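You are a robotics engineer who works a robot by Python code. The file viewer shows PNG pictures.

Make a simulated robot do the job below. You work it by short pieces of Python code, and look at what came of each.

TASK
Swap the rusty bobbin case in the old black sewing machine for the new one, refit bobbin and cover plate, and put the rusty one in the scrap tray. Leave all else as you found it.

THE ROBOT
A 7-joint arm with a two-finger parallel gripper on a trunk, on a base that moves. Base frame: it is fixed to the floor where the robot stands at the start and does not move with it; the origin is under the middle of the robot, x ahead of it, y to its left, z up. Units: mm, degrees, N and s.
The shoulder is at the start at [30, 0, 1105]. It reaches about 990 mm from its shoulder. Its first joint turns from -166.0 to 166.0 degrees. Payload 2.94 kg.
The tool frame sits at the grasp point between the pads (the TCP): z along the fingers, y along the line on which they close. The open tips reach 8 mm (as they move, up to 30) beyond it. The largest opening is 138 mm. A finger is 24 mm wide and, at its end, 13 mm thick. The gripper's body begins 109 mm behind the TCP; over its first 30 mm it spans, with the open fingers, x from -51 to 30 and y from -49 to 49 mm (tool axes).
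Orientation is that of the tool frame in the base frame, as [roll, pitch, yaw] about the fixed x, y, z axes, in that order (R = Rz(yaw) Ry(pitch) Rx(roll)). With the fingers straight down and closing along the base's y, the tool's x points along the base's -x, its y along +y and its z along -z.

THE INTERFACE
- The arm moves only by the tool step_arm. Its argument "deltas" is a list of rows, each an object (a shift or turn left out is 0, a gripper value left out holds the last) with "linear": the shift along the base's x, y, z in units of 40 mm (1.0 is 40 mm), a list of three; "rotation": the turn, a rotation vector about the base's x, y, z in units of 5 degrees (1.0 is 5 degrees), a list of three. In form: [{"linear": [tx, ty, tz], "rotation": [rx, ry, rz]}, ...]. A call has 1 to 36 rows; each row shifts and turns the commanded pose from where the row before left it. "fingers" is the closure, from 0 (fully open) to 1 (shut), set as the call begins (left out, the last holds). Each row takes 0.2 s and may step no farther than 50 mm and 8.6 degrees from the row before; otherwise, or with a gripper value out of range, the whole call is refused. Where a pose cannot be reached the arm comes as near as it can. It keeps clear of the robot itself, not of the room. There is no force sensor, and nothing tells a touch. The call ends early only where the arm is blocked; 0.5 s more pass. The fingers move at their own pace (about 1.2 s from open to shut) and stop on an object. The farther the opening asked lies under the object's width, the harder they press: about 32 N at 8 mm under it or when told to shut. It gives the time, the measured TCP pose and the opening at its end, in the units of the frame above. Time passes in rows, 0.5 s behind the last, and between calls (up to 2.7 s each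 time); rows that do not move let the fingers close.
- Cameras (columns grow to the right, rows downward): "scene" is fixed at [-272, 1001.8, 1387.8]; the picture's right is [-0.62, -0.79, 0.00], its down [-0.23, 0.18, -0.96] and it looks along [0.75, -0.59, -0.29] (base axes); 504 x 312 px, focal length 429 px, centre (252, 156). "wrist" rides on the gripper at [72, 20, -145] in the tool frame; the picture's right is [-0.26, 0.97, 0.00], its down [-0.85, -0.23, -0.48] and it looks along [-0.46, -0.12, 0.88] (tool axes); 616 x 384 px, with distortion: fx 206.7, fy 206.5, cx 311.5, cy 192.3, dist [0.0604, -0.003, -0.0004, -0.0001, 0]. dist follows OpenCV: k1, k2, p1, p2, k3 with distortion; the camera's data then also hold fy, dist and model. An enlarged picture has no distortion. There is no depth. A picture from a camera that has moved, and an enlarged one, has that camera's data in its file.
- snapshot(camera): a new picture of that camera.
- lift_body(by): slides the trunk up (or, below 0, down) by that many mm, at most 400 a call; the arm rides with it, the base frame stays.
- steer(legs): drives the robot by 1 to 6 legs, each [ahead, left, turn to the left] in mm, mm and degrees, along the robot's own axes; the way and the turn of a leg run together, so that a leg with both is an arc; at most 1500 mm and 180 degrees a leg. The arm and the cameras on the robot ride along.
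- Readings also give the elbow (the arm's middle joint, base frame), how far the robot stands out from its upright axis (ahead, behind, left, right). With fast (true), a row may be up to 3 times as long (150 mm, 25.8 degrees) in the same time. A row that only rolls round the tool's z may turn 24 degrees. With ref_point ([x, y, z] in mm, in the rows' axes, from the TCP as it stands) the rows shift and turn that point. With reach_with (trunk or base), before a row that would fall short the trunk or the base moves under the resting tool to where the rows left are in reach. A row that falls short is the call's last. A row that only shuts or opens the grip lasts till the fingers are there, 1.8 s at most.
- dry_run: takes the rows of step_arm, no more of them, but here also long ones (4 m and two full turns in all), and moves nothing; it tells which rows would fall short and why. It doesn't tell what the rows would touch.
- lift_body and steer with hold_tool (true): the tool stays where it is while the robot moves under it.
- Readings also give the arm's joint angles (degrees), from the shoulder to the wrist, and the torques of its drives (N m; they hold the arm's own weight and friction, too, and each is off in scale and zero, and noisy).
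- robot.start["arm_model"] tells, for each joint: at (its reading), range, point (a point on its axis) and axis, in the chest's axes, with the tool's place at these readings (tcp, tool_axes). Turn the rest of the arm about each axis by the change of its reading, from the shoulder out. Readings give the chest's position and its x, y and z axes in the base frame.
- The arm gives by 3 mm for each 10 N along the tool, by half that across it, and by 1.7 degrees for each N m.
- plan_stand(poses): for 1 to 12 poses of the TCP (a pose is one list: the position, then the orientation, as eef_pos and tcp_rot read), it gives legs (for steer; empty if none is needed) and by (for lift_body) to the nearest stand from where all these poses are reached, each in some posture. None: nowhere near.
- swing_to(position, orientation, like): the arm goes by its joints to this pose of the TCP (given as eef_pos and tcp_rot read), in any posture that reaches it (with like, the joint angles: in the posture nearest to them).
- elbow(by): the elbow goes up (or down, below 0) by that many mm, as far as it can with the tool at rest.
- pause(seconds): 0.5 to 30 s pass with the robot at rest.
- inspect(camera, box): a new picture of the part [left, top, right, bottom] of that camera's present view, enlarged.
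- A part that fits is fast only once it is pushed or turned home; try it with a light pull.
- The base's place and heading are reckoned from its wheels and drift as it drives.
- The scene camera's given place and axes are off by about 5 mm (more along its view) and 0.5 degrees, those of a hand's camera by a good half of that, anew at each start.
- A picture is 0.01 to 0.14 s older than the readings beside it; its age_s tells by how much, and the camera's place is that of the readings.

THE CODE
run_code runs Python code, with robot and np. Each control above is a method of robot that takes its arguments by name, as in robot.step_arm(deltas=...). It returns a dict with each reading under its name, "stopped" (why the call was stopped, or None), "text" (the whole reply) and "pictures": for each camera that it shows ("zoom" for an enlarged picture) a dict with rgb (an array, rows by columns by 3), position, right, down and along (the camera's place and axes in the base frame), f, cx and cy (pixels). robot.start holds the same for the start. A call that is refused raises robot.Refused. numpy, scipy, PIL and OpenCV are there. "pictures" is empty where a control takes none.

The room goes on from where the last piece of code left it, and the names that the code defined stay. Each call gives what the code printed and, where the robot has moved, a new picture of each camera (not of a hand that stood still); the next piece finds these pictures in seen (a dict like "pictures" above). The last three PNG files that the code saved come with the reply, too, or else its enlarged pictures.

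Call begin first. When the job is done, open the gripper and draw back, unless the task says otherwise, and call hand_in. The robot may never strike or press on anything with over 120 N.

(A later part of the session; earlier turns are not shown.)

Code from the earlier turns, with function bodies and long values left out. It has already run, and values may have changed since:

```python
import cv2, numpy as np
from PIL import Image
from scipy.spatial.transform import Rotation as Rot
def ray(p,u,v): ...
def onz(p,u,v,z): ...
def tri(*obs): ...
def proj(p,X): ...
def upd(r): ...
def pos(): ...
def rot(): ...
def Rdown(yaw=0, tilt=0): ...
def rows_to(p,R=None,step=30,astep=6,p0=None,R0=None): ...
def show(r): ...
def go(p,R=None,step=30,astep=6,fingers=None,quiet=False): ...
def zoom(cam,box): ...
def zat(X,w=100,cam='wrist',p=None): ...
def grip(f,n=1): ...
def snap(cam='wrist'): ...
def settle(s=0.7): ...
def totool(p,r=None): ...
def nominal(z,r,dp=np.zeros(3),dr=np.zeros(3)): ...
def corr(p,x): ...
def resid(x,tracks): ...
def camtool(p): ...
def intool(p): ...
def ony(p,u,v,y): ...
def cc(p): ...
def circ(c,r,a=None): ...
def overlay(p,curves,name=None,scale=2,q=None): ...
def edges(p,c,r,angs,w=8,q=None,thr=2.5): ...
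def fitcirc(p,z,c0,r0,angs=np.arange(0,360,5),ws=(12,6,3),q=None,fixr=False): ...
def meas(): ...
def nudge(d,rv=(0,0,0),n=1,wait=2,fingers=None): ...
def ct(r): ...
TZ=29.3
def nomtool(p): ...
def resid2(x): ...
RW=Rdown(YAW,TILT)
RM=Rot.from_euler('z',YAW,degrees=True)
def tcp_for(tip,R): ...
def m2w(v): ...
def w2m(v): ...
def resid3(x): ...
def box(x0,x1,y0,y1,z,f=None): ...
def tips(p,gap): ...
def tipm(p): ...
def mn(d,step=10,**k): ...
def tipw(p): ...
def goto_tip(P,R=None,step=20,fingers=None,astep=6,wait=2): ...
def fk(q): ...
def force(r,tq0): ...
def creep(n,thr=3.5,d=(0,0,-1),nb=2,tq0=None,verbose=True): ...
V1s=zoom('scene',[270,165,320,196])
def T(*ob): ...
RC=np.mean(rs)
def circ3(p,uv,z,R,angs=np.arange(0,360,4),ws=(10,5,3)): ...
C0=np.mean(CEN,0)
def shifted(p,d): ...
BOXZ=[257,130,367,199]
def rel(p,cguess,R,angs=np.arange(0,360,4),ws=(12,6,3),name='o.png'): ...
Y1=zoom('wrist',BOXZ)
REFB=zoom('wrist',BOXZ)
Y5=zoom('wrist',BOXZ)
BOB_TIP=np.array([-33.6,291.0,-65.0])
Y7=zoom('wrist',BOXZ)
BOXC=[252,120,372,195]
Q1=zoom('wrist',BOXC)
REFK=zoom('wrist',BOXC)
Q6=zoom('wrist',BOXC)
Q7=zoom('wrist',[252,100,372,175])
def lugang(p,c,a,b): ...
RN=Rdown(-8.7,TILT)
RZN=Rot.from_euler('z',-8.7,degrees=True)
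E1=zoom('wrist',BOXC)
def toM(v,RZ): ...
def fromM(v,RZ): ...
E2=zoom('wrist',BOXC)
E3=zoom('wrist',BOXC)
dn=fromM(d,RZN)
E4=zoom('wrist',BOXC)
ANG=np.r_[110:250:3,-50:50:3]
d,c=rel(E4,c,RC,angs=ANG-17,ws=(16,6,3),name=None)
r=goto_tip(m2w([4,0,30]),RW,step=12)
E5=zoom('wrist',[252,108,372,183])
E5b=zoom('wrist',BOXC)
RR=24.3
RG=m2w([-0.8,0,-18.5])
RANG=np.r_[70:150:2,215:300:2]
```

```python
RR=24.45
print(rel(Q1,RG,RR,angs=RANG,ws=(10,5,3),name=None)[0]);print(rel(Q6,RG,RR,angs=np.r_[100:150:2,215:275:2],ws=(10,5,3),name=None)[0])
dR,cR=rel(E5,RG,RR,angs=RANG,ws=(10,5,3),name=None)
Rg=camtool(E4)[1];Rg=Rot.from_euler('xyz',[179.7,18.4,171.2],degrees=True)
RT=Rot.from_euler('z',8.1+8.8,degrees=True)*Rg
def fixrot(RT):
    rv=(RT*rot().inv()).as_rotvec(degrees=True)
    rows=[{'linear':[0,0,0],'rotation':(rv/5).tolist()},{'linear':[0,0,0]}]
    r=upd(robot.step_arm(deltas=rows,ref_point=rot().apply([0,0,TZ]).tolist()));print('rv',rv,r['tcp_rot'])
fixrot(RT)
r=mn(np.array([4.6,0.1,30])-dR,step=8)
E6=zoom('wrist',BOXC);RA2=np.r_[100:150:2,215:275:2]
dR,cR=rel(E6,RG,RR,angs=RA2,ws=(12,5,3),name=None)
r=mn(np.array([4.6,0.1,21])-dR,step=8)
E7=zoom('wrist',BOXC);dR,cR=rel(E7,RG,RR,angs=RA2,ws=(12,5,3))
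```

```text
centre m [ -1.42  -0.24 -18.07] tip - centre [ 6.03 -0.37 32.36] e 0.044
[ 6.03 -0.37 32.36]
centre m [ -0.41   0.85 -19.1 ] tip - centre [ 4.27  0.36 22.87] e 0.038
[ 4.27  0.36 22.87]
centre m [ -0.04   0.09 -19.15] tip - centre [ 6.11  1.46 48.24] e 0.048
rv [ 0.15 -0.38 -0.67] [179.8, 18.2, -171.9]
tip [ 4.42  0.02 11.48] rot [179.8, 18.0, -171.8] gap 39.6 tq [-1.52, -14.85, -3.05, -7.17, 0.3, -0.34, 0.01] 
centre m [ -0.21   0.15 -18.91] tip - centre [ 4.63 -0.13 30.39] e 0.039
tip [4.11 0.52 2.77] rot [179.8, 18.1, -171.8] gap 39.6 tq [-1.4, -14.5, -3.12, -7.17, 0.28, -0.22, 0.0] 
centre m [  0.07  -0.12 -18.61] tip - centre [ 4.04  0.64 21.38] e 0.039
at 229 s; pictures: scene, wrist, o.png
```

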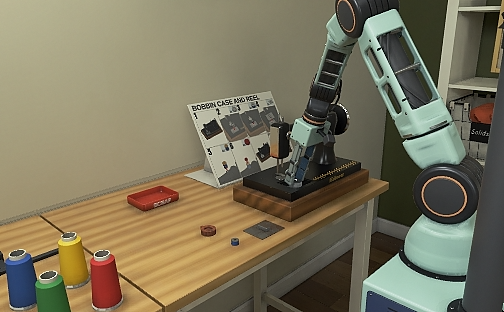

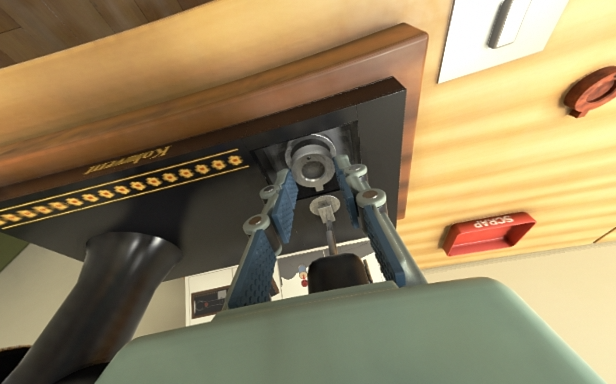

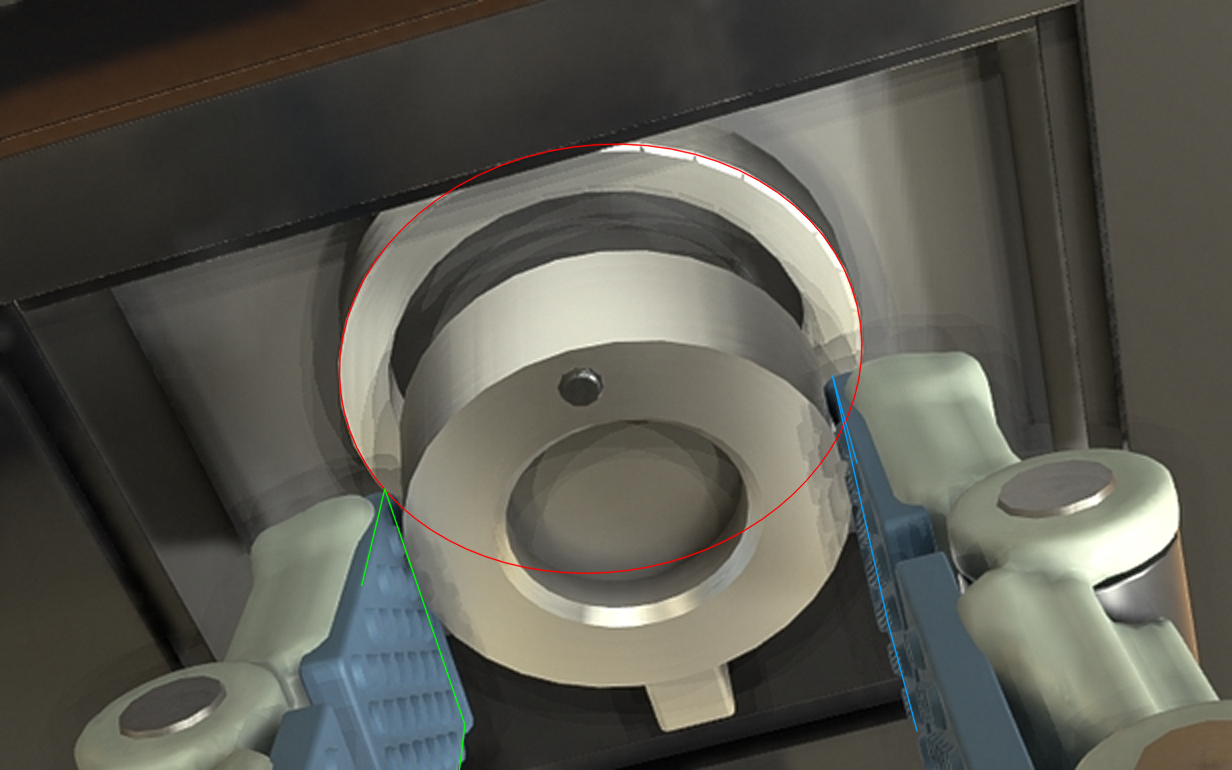

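```python
r=mn([0.5,-0.5,-4])
r,tq0=creep(16,thr=4)
E8=zoom('wrist',BOXC)
dR,cR=rel(E8,RG,RR,angs=np.r_[100:145:2,222:265:2],ws=(12,5,3),name='o.png')
dN,cN=rel(E8,tipw(E8)-RM.apply([4.7,0,-0.9]),RC,angs=ANG,ws=(10,6,3),name=None)
Image.fromarray(np.vstack([REFK['rgb'],E8['rgb']])).save('cmp.png')
```

```text
tip [ 5.34 -0.37 -2.07] rot [179.9, 18.0, -171.8] gap 39.6 tq [-1.25, -14.94, -2.83, -6.97, 0.41, -0.38, 0.01] 
0 tipm [ 5.19 -0.54 -1.67] F [0. 0. 0.] gap 39.6 
1 tipm [ 5.33 -0.46 -1.65] F [ 0.02  0.09 -0.1 ] gap 39.6 
2 tipm [ 3.85 -0.58 -4.82] F [-0.42  0.    0.54] gap 39.6 
3 tipm [ 4.2   0.92 -6.35] F [ 0.33 -0.02 -0.74] gap 39.6 
4 tipm [ 3.56  0.43 -7.14] F [-0.19 -0.01  0.46] gap 39.6 
5 tipm [ 5.29 -0.95 -8.  ] F [-0.1   0.02 -0.2 ] gap 39.6 
6 tipm [ 4.21 -0.05 -9.23] F [ 0.18 -0.09 -0.35] gap 39.6 
7 tipm [  3.77  -0.09 -10.67] F [ 0.26 -0.08 -0.77] gap 39.6 
8 tipm [  3.86  -0.11 -10.57] F [ 0.14  0.1  -0.24] gap 39.6 
9 tipm [  3.5   -0.33 -10.99] F [ 0.02 -0.04  0.05] gap 39.6 
10 tipm [  3.86  -1.   -11.32] F [ 0.07 -0.04 -0.36] gap 39.6 
11 tipm [  4.53  -0.31 -12.66] F [ 0.39  0.02 -0.5 ] gap 39.6 
12 tipm [  4.47  -0.39 -12.74] F [0.45 0.1  1.9 ] gap 39.6 
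13 tipm [  4.73  -0.78 -13.35] F [0.45 0.31 4.49] gap 39.6 
centre m [ -0.12  -0.54 -19.34] tip - centre [ 4.84 -0.24  5.98] e 0.043
centre m [  0.1   -0.83 -12.39] tip - centre [ 4.62  0.05 -0.96] e 0.038
at 239 s; pictures: scene, wrist, o.png, cmp.png
```

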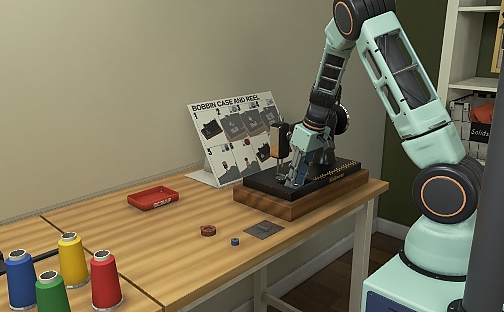

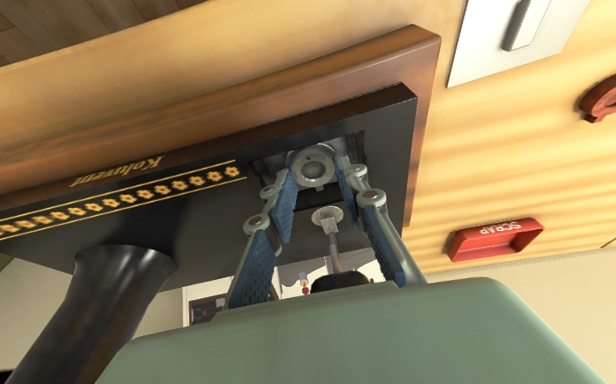

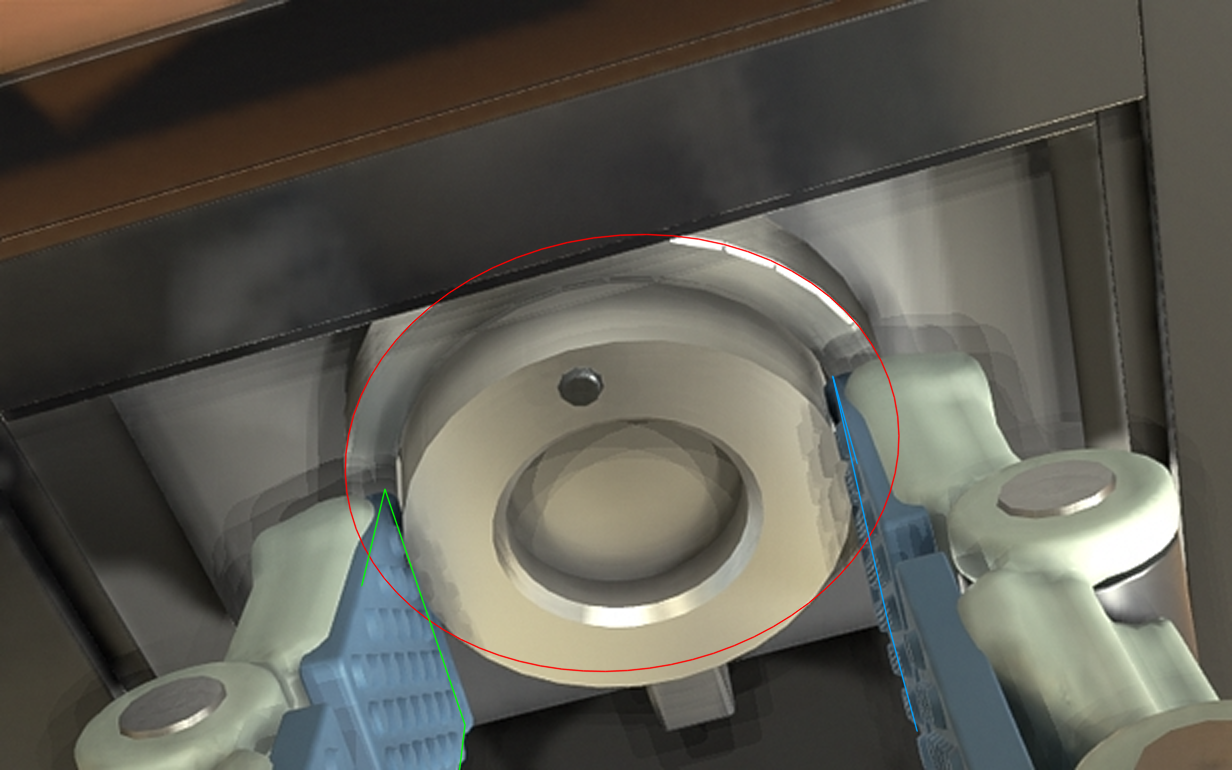

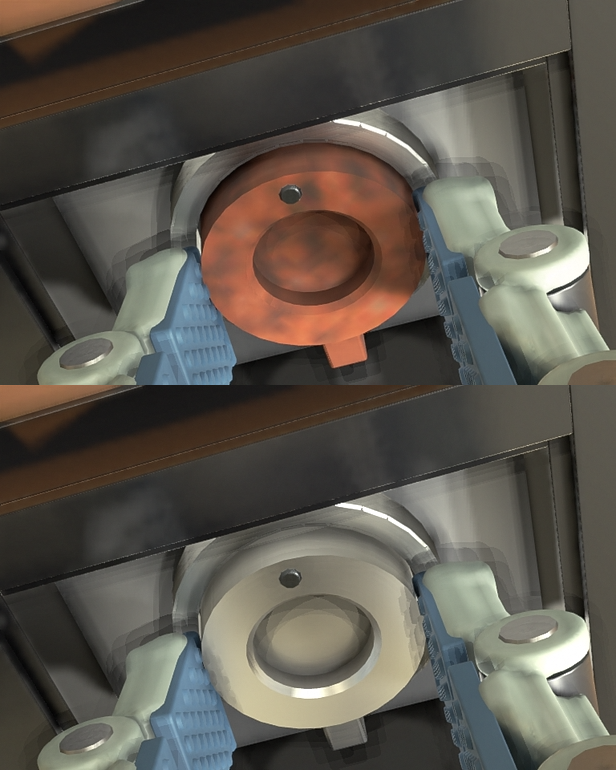

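```python
r,_=creep(3,thr=11,tq0=tq0)
E9=zoom('wrist',BOXC)
dR,cR=rel(E9,RG,RR,angs=np.r_[100:145:2,222:265:2],ws=(12,5,3),name=None)
dN,cN=rel(E9,tipw(E9)-RM.apply([4.7,0,-0.9]),RC,angs=ANG,ws=(10,6,3),name=None)
r=mn([0,0,3.5]);print(force(r,tq0))
r=grip(0.668,3)
r=mn([0,0,10]);r=mn([0,0,16])
E10=zoom('wrist',BOXC)
dR,cR=rel(E10,RG,RR,angs=RANG,ws=(10,5,3),name=None)
dN,cN=rel(E10,C0,RC,ws=(16,6,3),name=None);print('case-ring',dR-dN)
Image.fromarray(np.vstack([Q1['rgb'],E10['rgb']])).save('cmp.png')
Image.fromarray(zoom('scene',[270,165,320,196])['rgb']).save('s.png')
```

```text
0 tipm [  4.71  -0.76 -13.38] F [0.24 0.45 6.66] gap 39.6 
1 tipm [  4.71  -0.76 -13.39] F [-0.    0.66  8.45] gap 39.6 
2 tipm [  4.7   -0.86 -13.4 ] F [-0.25  0.81 10.43] gap 39.6 
centre m [ -0.11  -0.55 -19.39] tip - centre [ 4.81 -0.31  5.99] e 0.042
centre m [ -0.08  -0.87 -12.27] tip - centre [ 4.78  0.01 -1.13] e 0.041
tip [  4.64  -0.78 -13.32] rot [179.7, 18.3, -171.9] gap 39.6 tq [-0.74, -13.04, -2.35, -5.74, 0.1, -0.11, -0.08] 
[0.38 0.17 3.34]
tip [ 4.55 -0.9  -3.67] rot [179.7, 18.3, -171.9] gap 45.1 tq [-0.57, -14.13, -2.4, -7.3, 0.45, -0.26, -0.06] 
tip [ 3.31 -0.25 10.27] rot [179.7, 18.3, -171.9] gap 45.1 tq [-1.35, -13.98, -2.8, -7.47, 0.29, -0.22, 0.03] 
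centre m [ -1.61  -0.11 -19.57] tip - centre [ 4.92 -0.14 29.84] e 0.041
centre m [ -1.39  -0.53 -12.95] tip - centre [ 4.7   0.28 23.21] e 0.009
case-ring [ 0.21 -0.42  6.62]
at 245 s; pictures: scene, wrist, cmp.png, s.png
```

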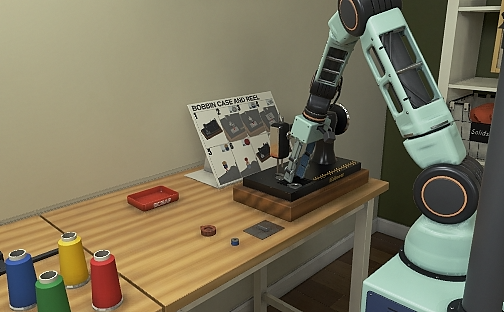

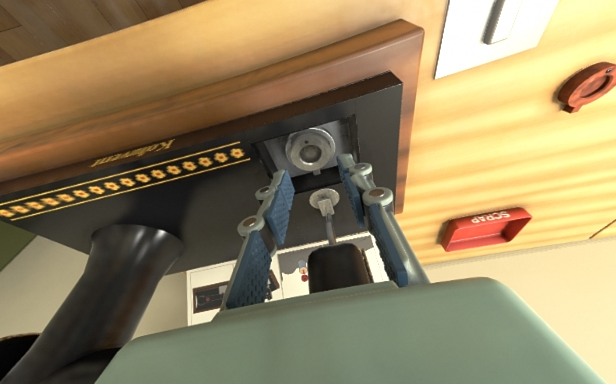

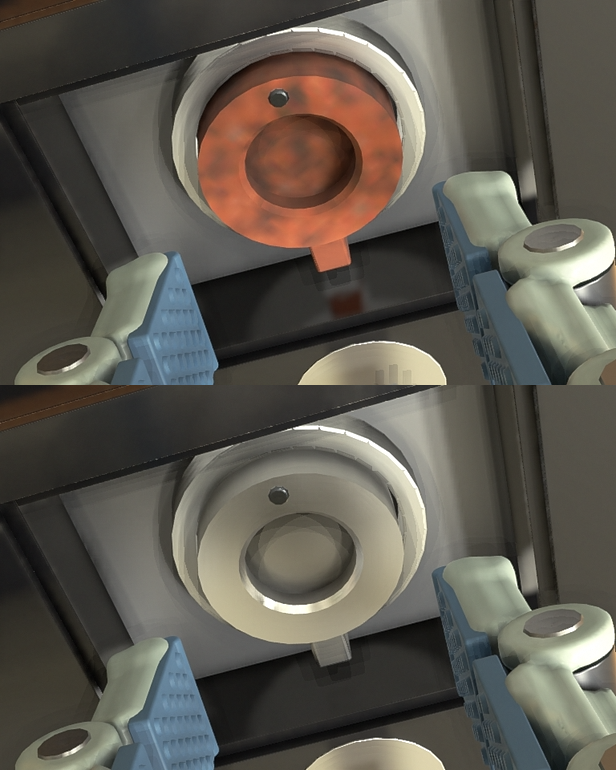

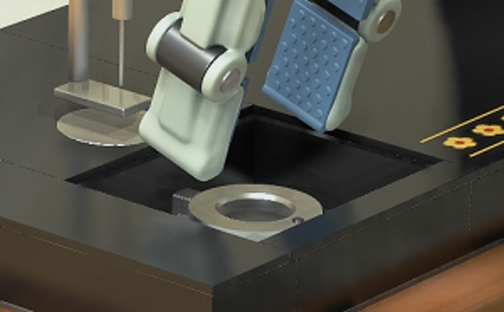

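```python
r=mn([-10,0,25])
r=goto_tip(m2w([-40,0,55]),RW)
r=goto_tip(m2w([-35,290,50]),RW,fingers=0.78)
r=goto_tip(m2w(BOB_TIP+[0,0,15]),RW,step=15)
RB=10.08
def relb(p,guess,name=None):
    # far half and sides of the top flange only (its near edge is doubled by the flange's side)
    return rel(p,guess,RB,angs=np.r_[-100:100:3,150:210:6],ws=(14,5,2),name=name)
def hole(p,uv):
    return onz(intool(p),*uv,0)
dB0,_=relb(Y7,tipw(Y7)-RM.apply([6.7,0.2,-0.5]),'a.png')
Y8=zoom('wrist',BOXZ);dB,cB=relb(Y8,m2w(BOB_TIP-[6.7,0.2,-0.5]),'b.png')
```

```text
tip [-6.42  0.45 35.54] rot [179.7, 18.3, -171.9] gap 45.1 tq [-0.77, -12.73, -2.36, -7.71, 0.32, -0.26, 0.0] 
tipw [552.91 171.31 986.87] tipm [-40.09  -0.83  53.81] rot [-179.8, 18.0, -171.7] gap 45.1 q [-13.2, 16.6, -46.9, 113.3, 31.4, 43.4, -51.7] tq [-0.83, -10.73, -1.53, -7.81, 0.39, -0.27, -0.03] 
tipw [514.78 460.1  984.61] tipm [-35.12 290.42  51.55] rot [-179.6, 18.0, -171.3] gap 30.3 q [-58.3, 11.2, -47.5, 119.1, 7.2, 35.8, 7.1] tq [-0.7, -9.72, -0.92, -7.17, 0.09, -0.67, -0.04] 
tipw [516.03 461.11 880.43] tipm [-33.73 291.23 -52.64] rot [179.5, 17.9, -171.6] gap 30.3 q [-43.3, 22.6, -32.8, 124.7, 24.0, 20.0, -7.3] tq [-0.61, -13.07, -1.59, -6.23, 0.12, -0.52, -0.08] 
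centre m [-39.89 290.69 -63.28] tip - centre [ 6.49  0.05 -1.51] e 0.024
centre m [-40.21 291.53 -64.5 ] tip - centre [ 6.48 -0.3  11.86] e 0.013
at 252 s; pictures: scene, wrist, a.png, b.png
```

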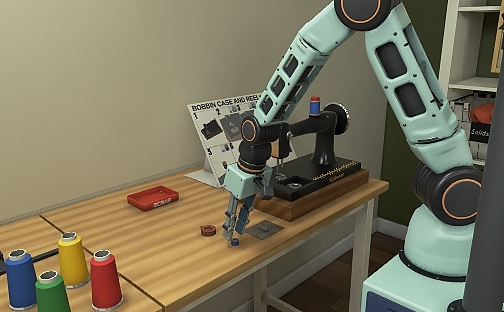

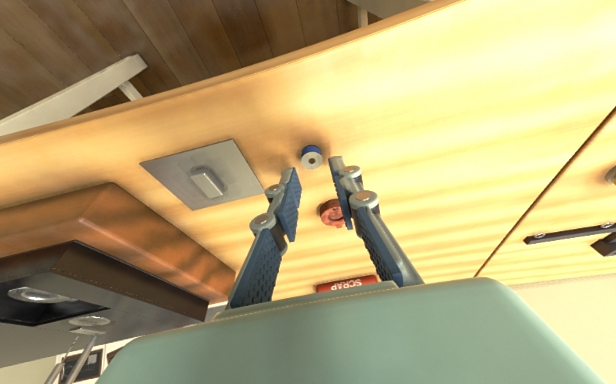

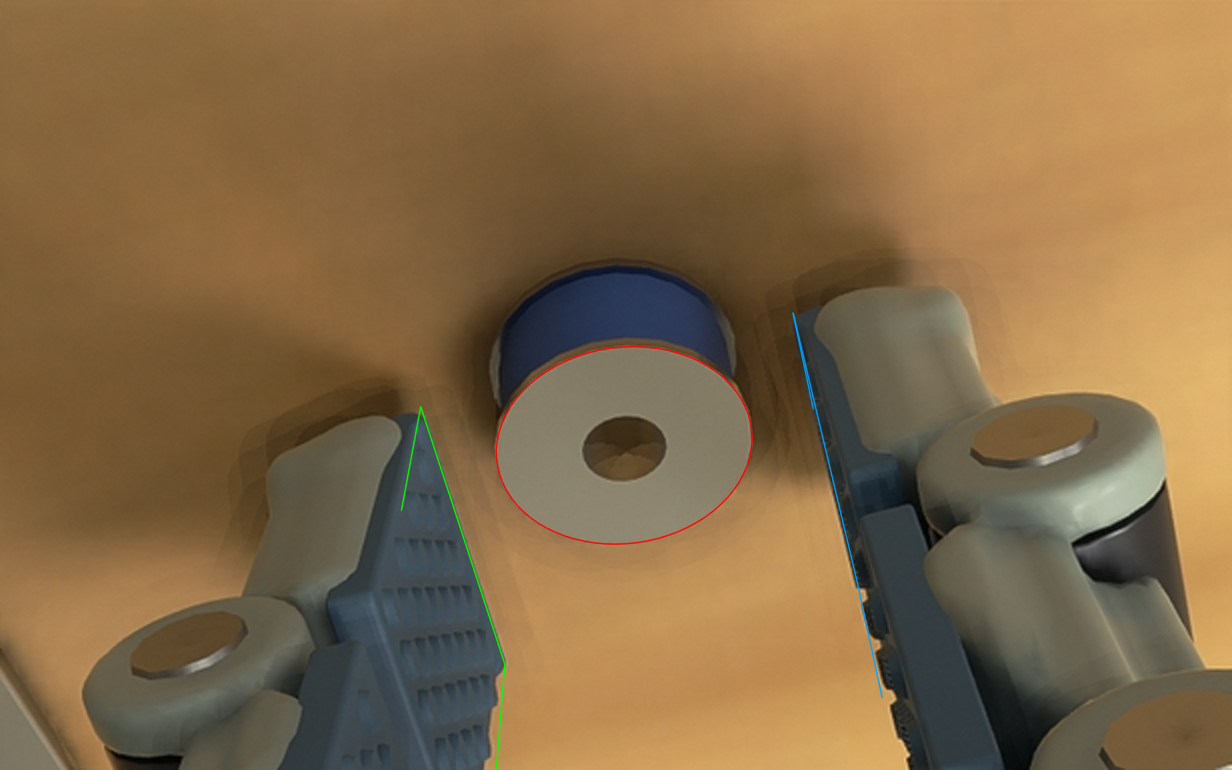

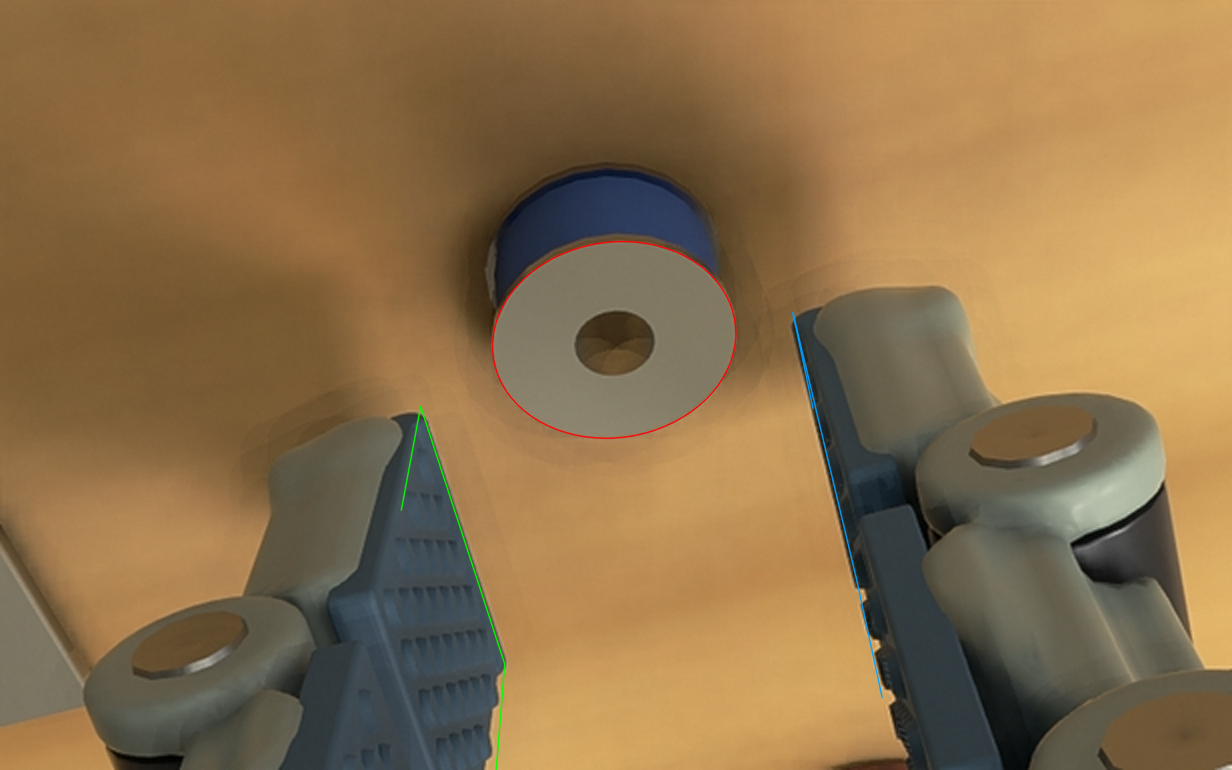

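```python
fixrot(RW)
r=mn(np.array([6.5,0.05,3])-dB,step=6)
Y9=zoom('wrist',BOXZ);dB,cB=relb(Y9,cB)
r=mn(np.array([6.5,0.05,-0.7])-dB,step=6)
Y9=zoom('wrist',BOXZ);dB,cB=relb(Y9,cB)
if abs(dB[2]+0.7)>0.6:
    r=mn(np.array([6.5,0.05,-0.7])-dB);Y9=zoom('wrist',BOXZ);dB,cB=relb(Y9,cB)
r=grip(0.84);r=grip(0.91,3);r=settle();show(r);RgB=rot()
Y10=zoom('wrist',BOXZ)
Image.fromarray(np.vstack([Y5['rgb'],Y10['rgb']])).save('cmp.png')
```

```text
rv [-0.46 -0.17 -0.05] [180.0, 18.2, -171.4]
tip [-33.69 290.88 -59.86] rot [180.0, 18.2, -171.4] gap 30.3 tq [-0.52, -12.76, -1.63, -5.62, 0.16, -0.67, -0.07] 
centre m [-40.45 290.22 -64.06] tip - centre [6.76 0.66 4.21] e 0.011
tip [-35.51 291.23 -64.23] rot [180.0, 18.2, -171.4] gap 30.3 tq [-1.05, -13.46, -1.85, -5.73, 0.07, -0.5, -0.05] 
centre m [-41.52 291.3  -63.23] tip - centre [ 6.01 -0.07 -1.  ] e 0.011
t 256.7 pos [506.9, 458.2, 897.6] rot [180.0, 18.2, -171.4] gap 20.1 stopped None
at 257 s; pictures: scene, wrist, cmp.png
```

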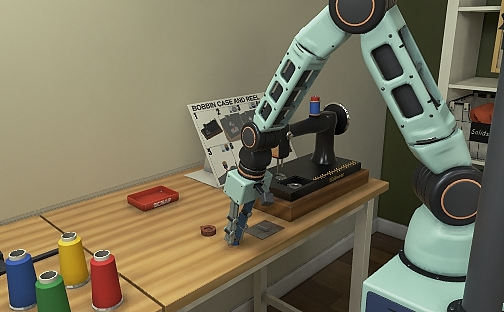

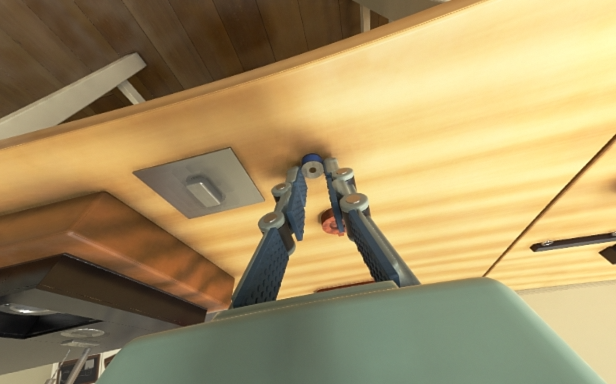

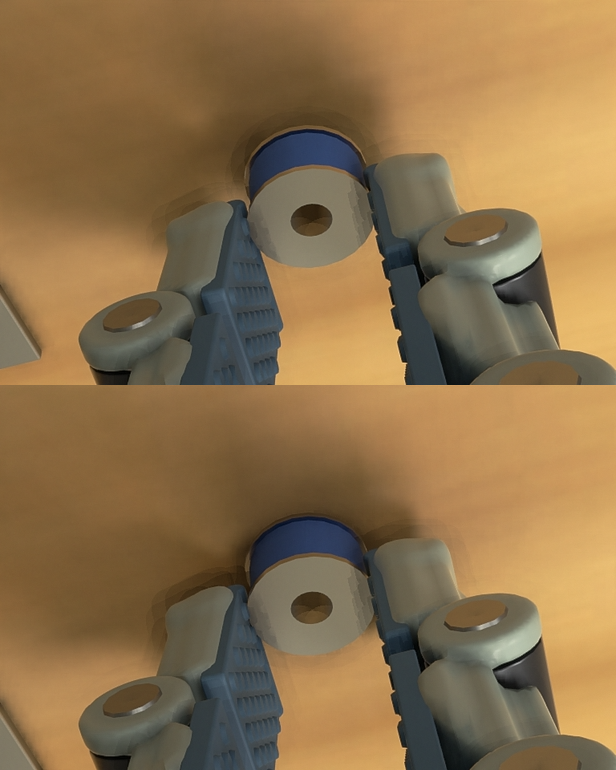

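```python
r=mn([0,0,8]);r=mn([0,0,40],step=15)
r=goto_tip(m2w([-40,285,55]),RgB)
r=goto_tip(m2w([-40,0,55]),RgB)
r=goto_tip(m2w([5.3,-0.3,22]),RgB,step=12)
fixrot(RgB)
Y11=zoom('wrist',BOXZ);Y11c=zoom('wrist',BOXC)
dBh,_=rel(Y11,tipw(Y11)-RM.apply([6,0,-1]),RB,angs=np.r_[-60:60:3,140:220:4],ws=(8,4,2),name='a.png')
dC,cC=rel(Y11c,C0,RC,angs=np.r_[60:300:3],ws=(16,6,3),name='b.png')
```

```text
tip [-33.53 292.34 -57.36] rot [180.0, 18.2, -171.5] gap 20.1 tq [-1.59, -12.5, -1.82, -6.09, 0.02, -0.58, 0.01] 
tip [-34.94 290.73 -16.08] rot [180.0, 18.2, -171.4] gap 20.1 tq [-1.37, -11.65, -1.92, -6.46, 0.06, -0.55, -0.03] 
tipw [512.21 455.14 987.65] tipm [-38.4  285.89  54.59] rot [180.0, 18.2, -171.4] gap 20.1 q [-59.4, 10.4, -49.1, 120.0, 7.2, 35.5, 6.5] tq [-0.85, -8.64, -0.9, -7.7, 0.09, -0.69, 0.02] 
tipw [551.38 170.1  988.05] tipm [-41.79  -1.8   54.99] rot [180.0, 18.2, -171.4] gap 20.1 q [-14.5, 17.0, -49.1, 113.5, 33.2, 43.9, -53.9] tq [-1.34, -11.13, -2.15, -7.77, 0.32, -0.28, 0.03] 
tipw [598.16 177.51 955.97] tipm [ 5.58 -1.39 22.91] rot [180.0, 18.2, -171.4] gap 20.1 q [-10.1, 25.9, -43.6, 107.6, 40.1, 43.1, -55.9] tq [-0.93, -14.38, -2.5, -7.09, 0.45, -0.45, -0.07] 
rv [0. 0. 0.] [180.0, 18.2, -171.4]
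centre m [-1.24 -1.44 24.32] tip - centre [ 6.83  0.04 -1.49] e 0.015
centre m [ -0.02  -1.9  -11.61] tip - centre [ 5.6   0.5  34.44] e 0.03
at 266 s; pictures: scene, wrist, a.png, b.png
```

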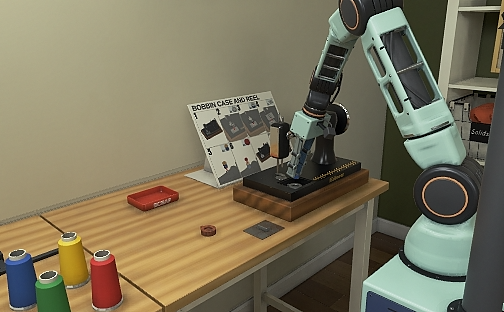

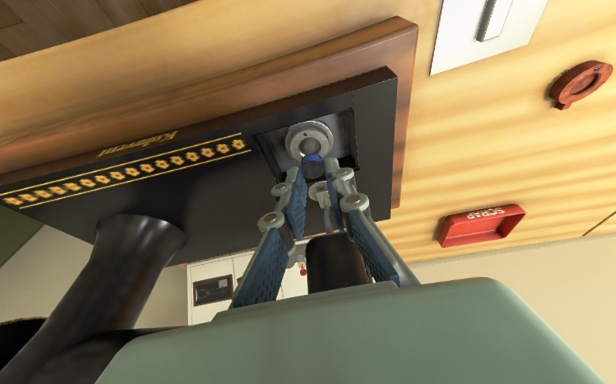

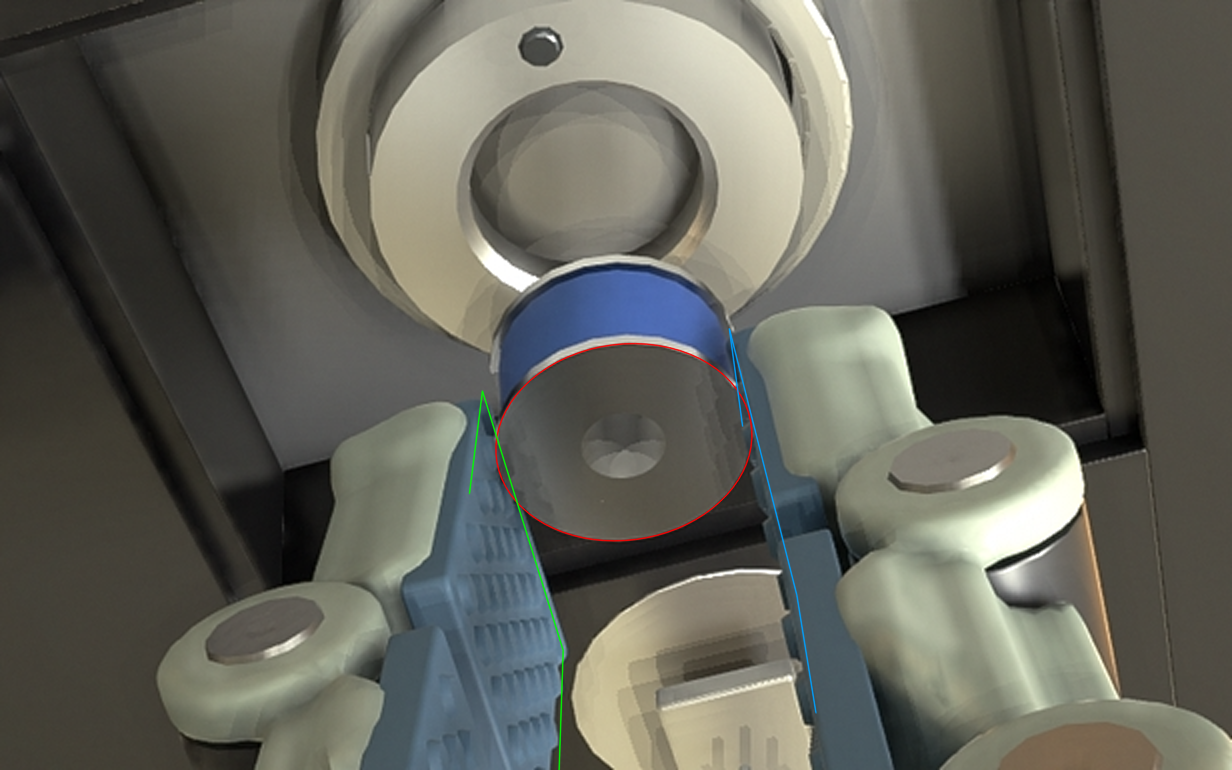

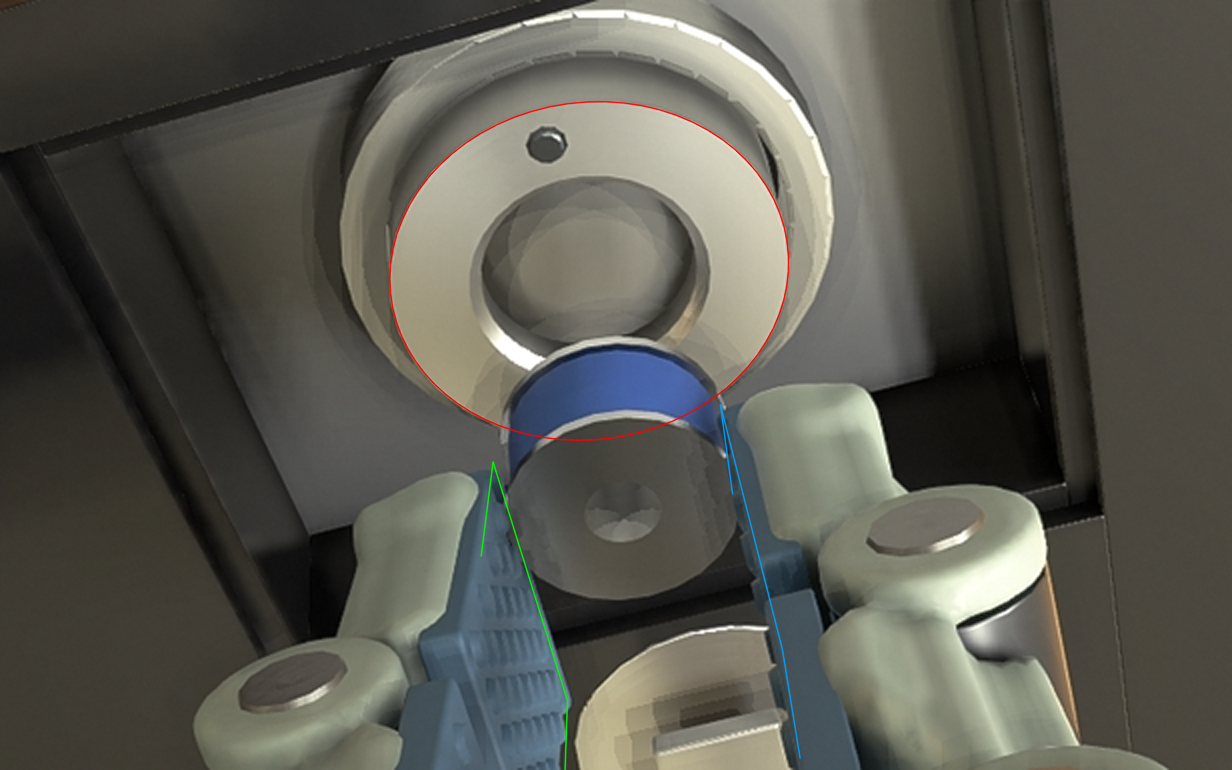

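```python
TB=np.array([6.4,0.1,0]);CA=np.r_[100:260:3]
r=mn(TB+[0,0,19]-dC,step=8)
Y12=zoom('wrist',BOXC);dC,cC=rel(Y12,C0,RC,angs=np.r_[70:290:3],ws=(16,6,3),name=None)
r=mn(TB+[0,0,12]-dC,step=8)
Y12=zoom('wrist',BOXC);dC,cC=rel(Y12,C0,RC,angs=np.r_[100:265:3,-35:35:3],ws=(16,6,3),name='b.png')
```

```text
tip [5.1  0.48 5.93] rot [180.0, 18.2, -171.4] gap 20.1 tq [-1.58, -14.75, -2.96, -6.91, 0.28, -0.29, 0.02] 
centre m [ -0.67   0.27 -12.93] tip - centre [ 5.77  0.21 18.86] e 0.038
tip [ 5.89 -0.17  0.8 ] rot [180.0, 18.2, -171.5] gap 20.1 tq [-0.76, -14.91, -2.57, -6.79, 0.4, -0.38, -0.02] 
centre m [ -1.03  -0.17 -11.67] tip - centre [ 6.93 -0.   12.47] e 0.023
at 267 s; pictures: scene, wrist, b.png
```

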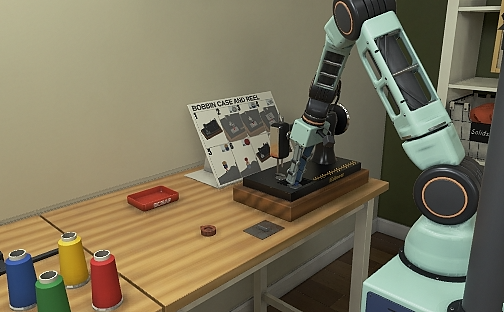

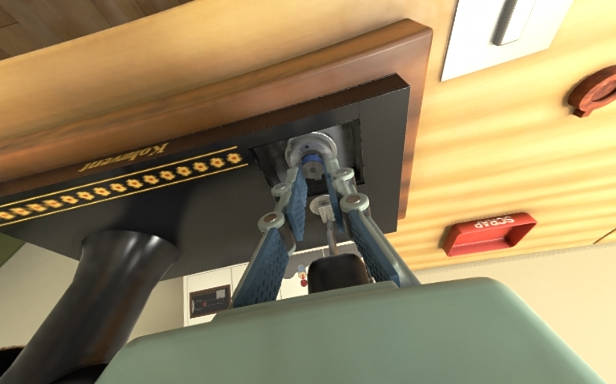

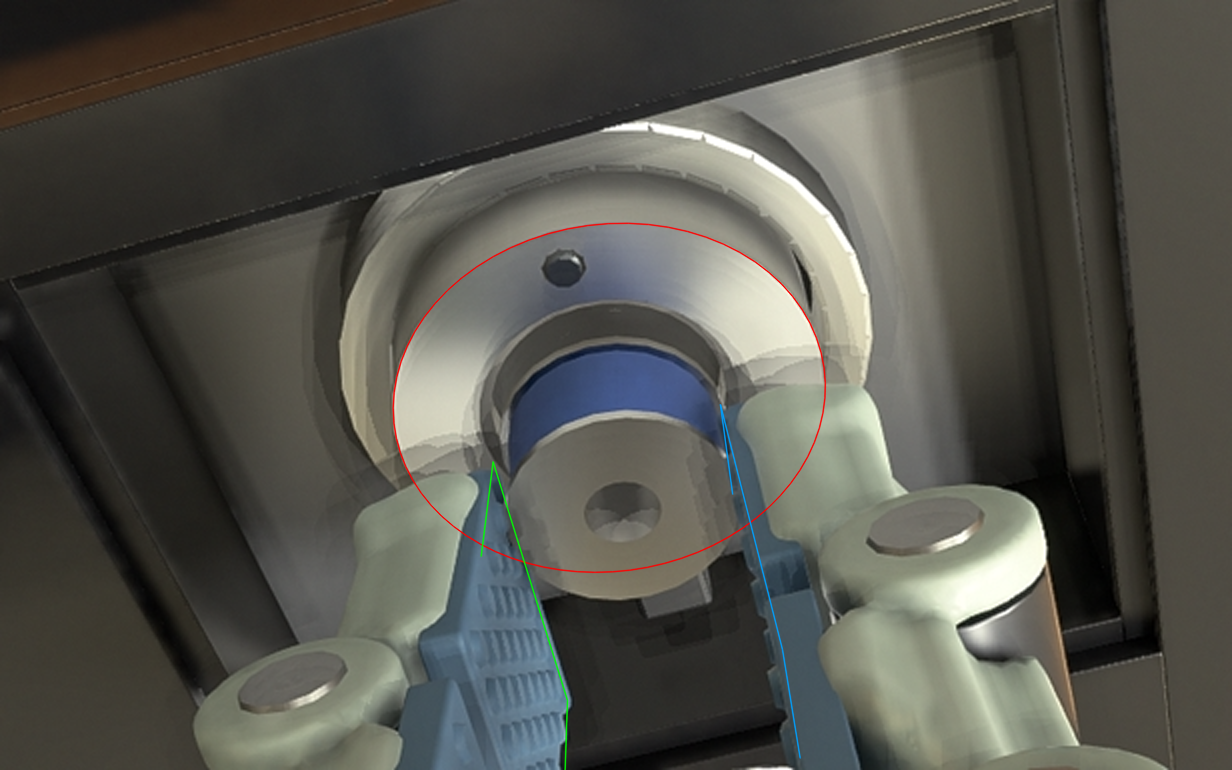

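```python
r=mn([-0.3,0,-0.5])
r,tq0=creep(11,thr=3.5)
Y13=zoom('wrist',BOXZ);dC,cC=rel(Y13,C0,RC,angs=ANG,ws=(16,6,3),name=None)
Image.fromarray(cv2.resize(np.vstack([REFB['rgb'],Y13['rgb']]),None,fx=1.5,fy=1.5)).save('cmp.png')
```

```text
tip [ 6.04 -0.08  0.74] rot [180.0, 18.2, -171.4] gap 20.1 tq [-1.03, -14.27, -2.85, -7.21, 0.37, -0.3, -0.03] 
0 tipm [ 5.16 -0.82 -0.61] F [0. 0. 0.] gap 20.1 
1 tipm [ 6.18 -0.81 -1.64] F [0.15 0.1  0.1 ] gap 20.1 
2 tipm [ 5.52 -0.8  -3.48] F [ 0.17  0.03 -0.14] gap 20.1 
3 tipm [ 6.6  -1.45 -4.83] F [-0.03  0.09  0.36] gap 20.1 
4 tipm [ 6.29 -0.24 -6.69] F [0.18 0.14 0.26] gap 20.1 
5 tipm [ 6.43  0.41 -6.57] F [0.12 0.11 0.07] gap 20.1 
6 tipm [ 6.51  0.37 -6.71] F [ 0.5  -0.06  2.39] gap 20.5 
7 tipm [ 6.42  0.32 -6.71] F [0.53 0.18 4.61] gap 20.5 
centre m [ -0.46   0.25 -11.57] tip - centre [6.88 0.07 4.86] e 0.039
at 274 s; pictures: scene, wrist, cmp.png
```

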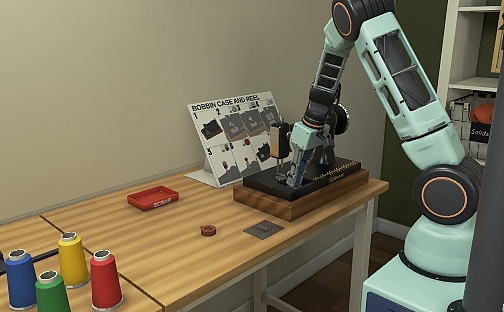

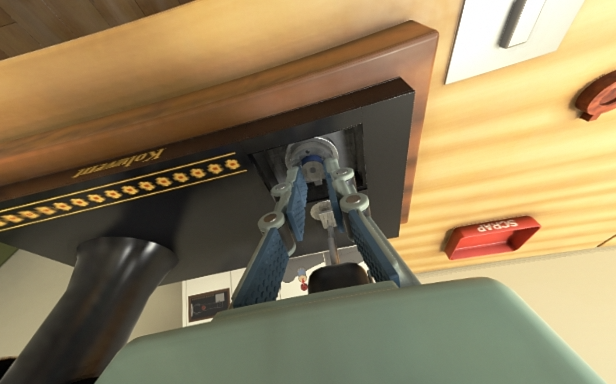

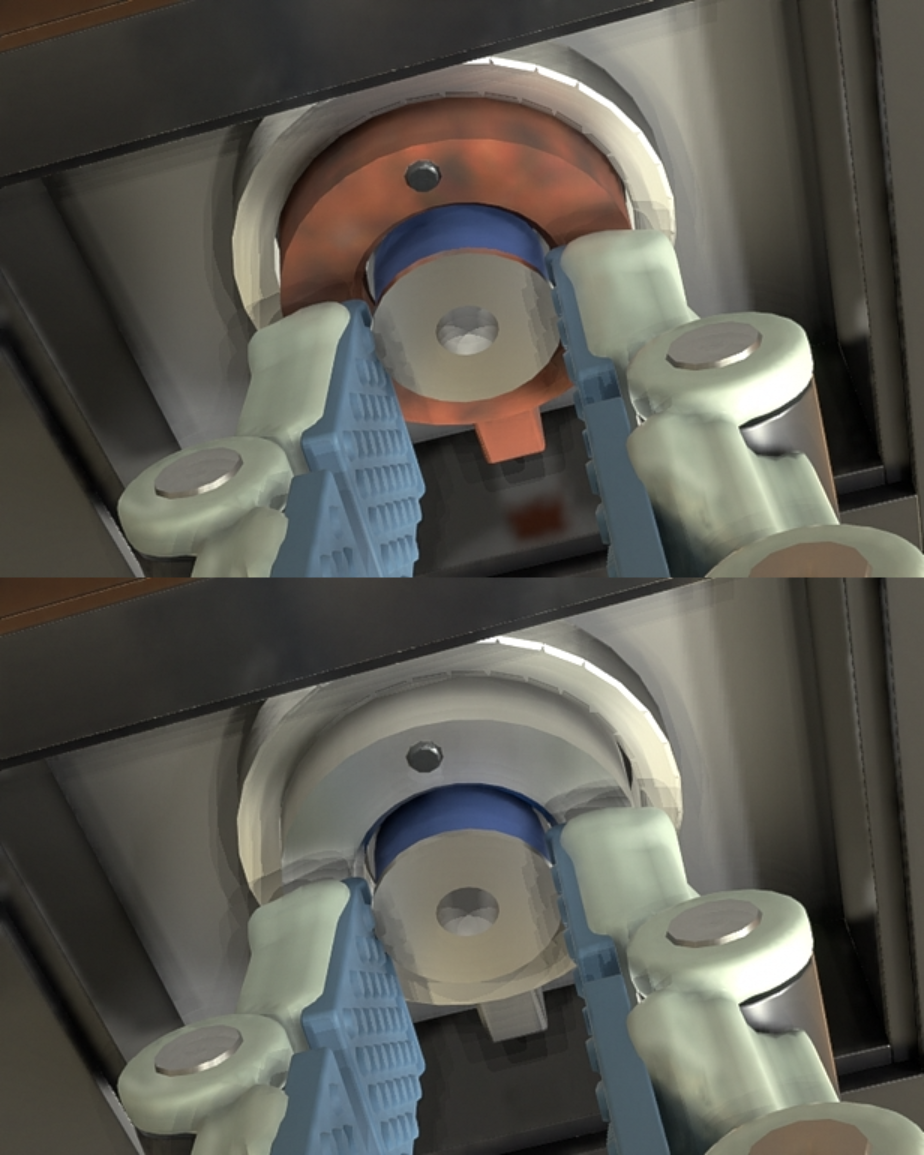

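```python
r=mn([0,0,2.5]);print(force(r,tq0))
r=grip(0.79,3)
r=mn([0,0,7]);r=mn([0,0,12])
Y14=zoom('wrist',BOXZ)
dC,cC=rel(Y14,C0,RC,ws=(16,6,3),name=None);dB,cB=relb(Y14,cC+[0,0,6.2]);print('new: bobbin-case',dC-dB)
dC1,cC1=rel(Y1,C0,RC,ws=(16,6,3),name=None);dB1,cB1=relb(Y1,cC1+[0,0,6.2]);print('old: bobbin-case',dC1-dB1)
Image.fromarray(cv2.resize(np.vstack([Y1['rgb'],Y14['rgb']]),None,fx=1.5,fy=1.5)).save('cmp.png')
Image.fromarray(np.vstack([V1s['rgb'],zoom('scene',[270,165,320,196])['rgb']])).save('s.png')
```

```text
tip [ 6.23  0.41 -6.57] rot [-179.9, 18.2, -171.3] gap 20.3 tq [-1.08, -13.74, -2.85, -7.04, 0.33, -0.16, 0.02] 
[-0.27  0.03  1.55]
tip [ 6.81  1.16 -0.88] rot [-179.9, 18.2, -171.3] gap 28.4 tq [-0.66, -14.02, -2.67, -7.39, 0.42, -0.24, -0.04] 
tip [ 4.43 -0.39 11.11] rot [-179.9, 18.2, -171.3] gap 28.4 tq [-0.86, -13.94, -2.76, -7.24, 0.38, -0.33, -0.05] 
centre m [ -1.68  -0.64 -12.34] tip - centre [ 6.11  0.26 23.45] e 0.024
centre m [-4.58  0.13 -2.58] tip - centre [ 9.   -0.52 13.69] e 0.081
new: bobbin-case [-2.9   0.77  9.76]
centre m [-11.58   1.69   2.97] tip - centre [18.79 -1.7  10.58] e 0.254
centre m [ 0.19  0.03 -4.39] tip - centre [ 7.01 -0.04 17.94] e 0.022
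old: bobbin-case [11.77 -1.66 -7.36]
at 277 s; pictures: scene, wrist, cmp.png, s.png
```

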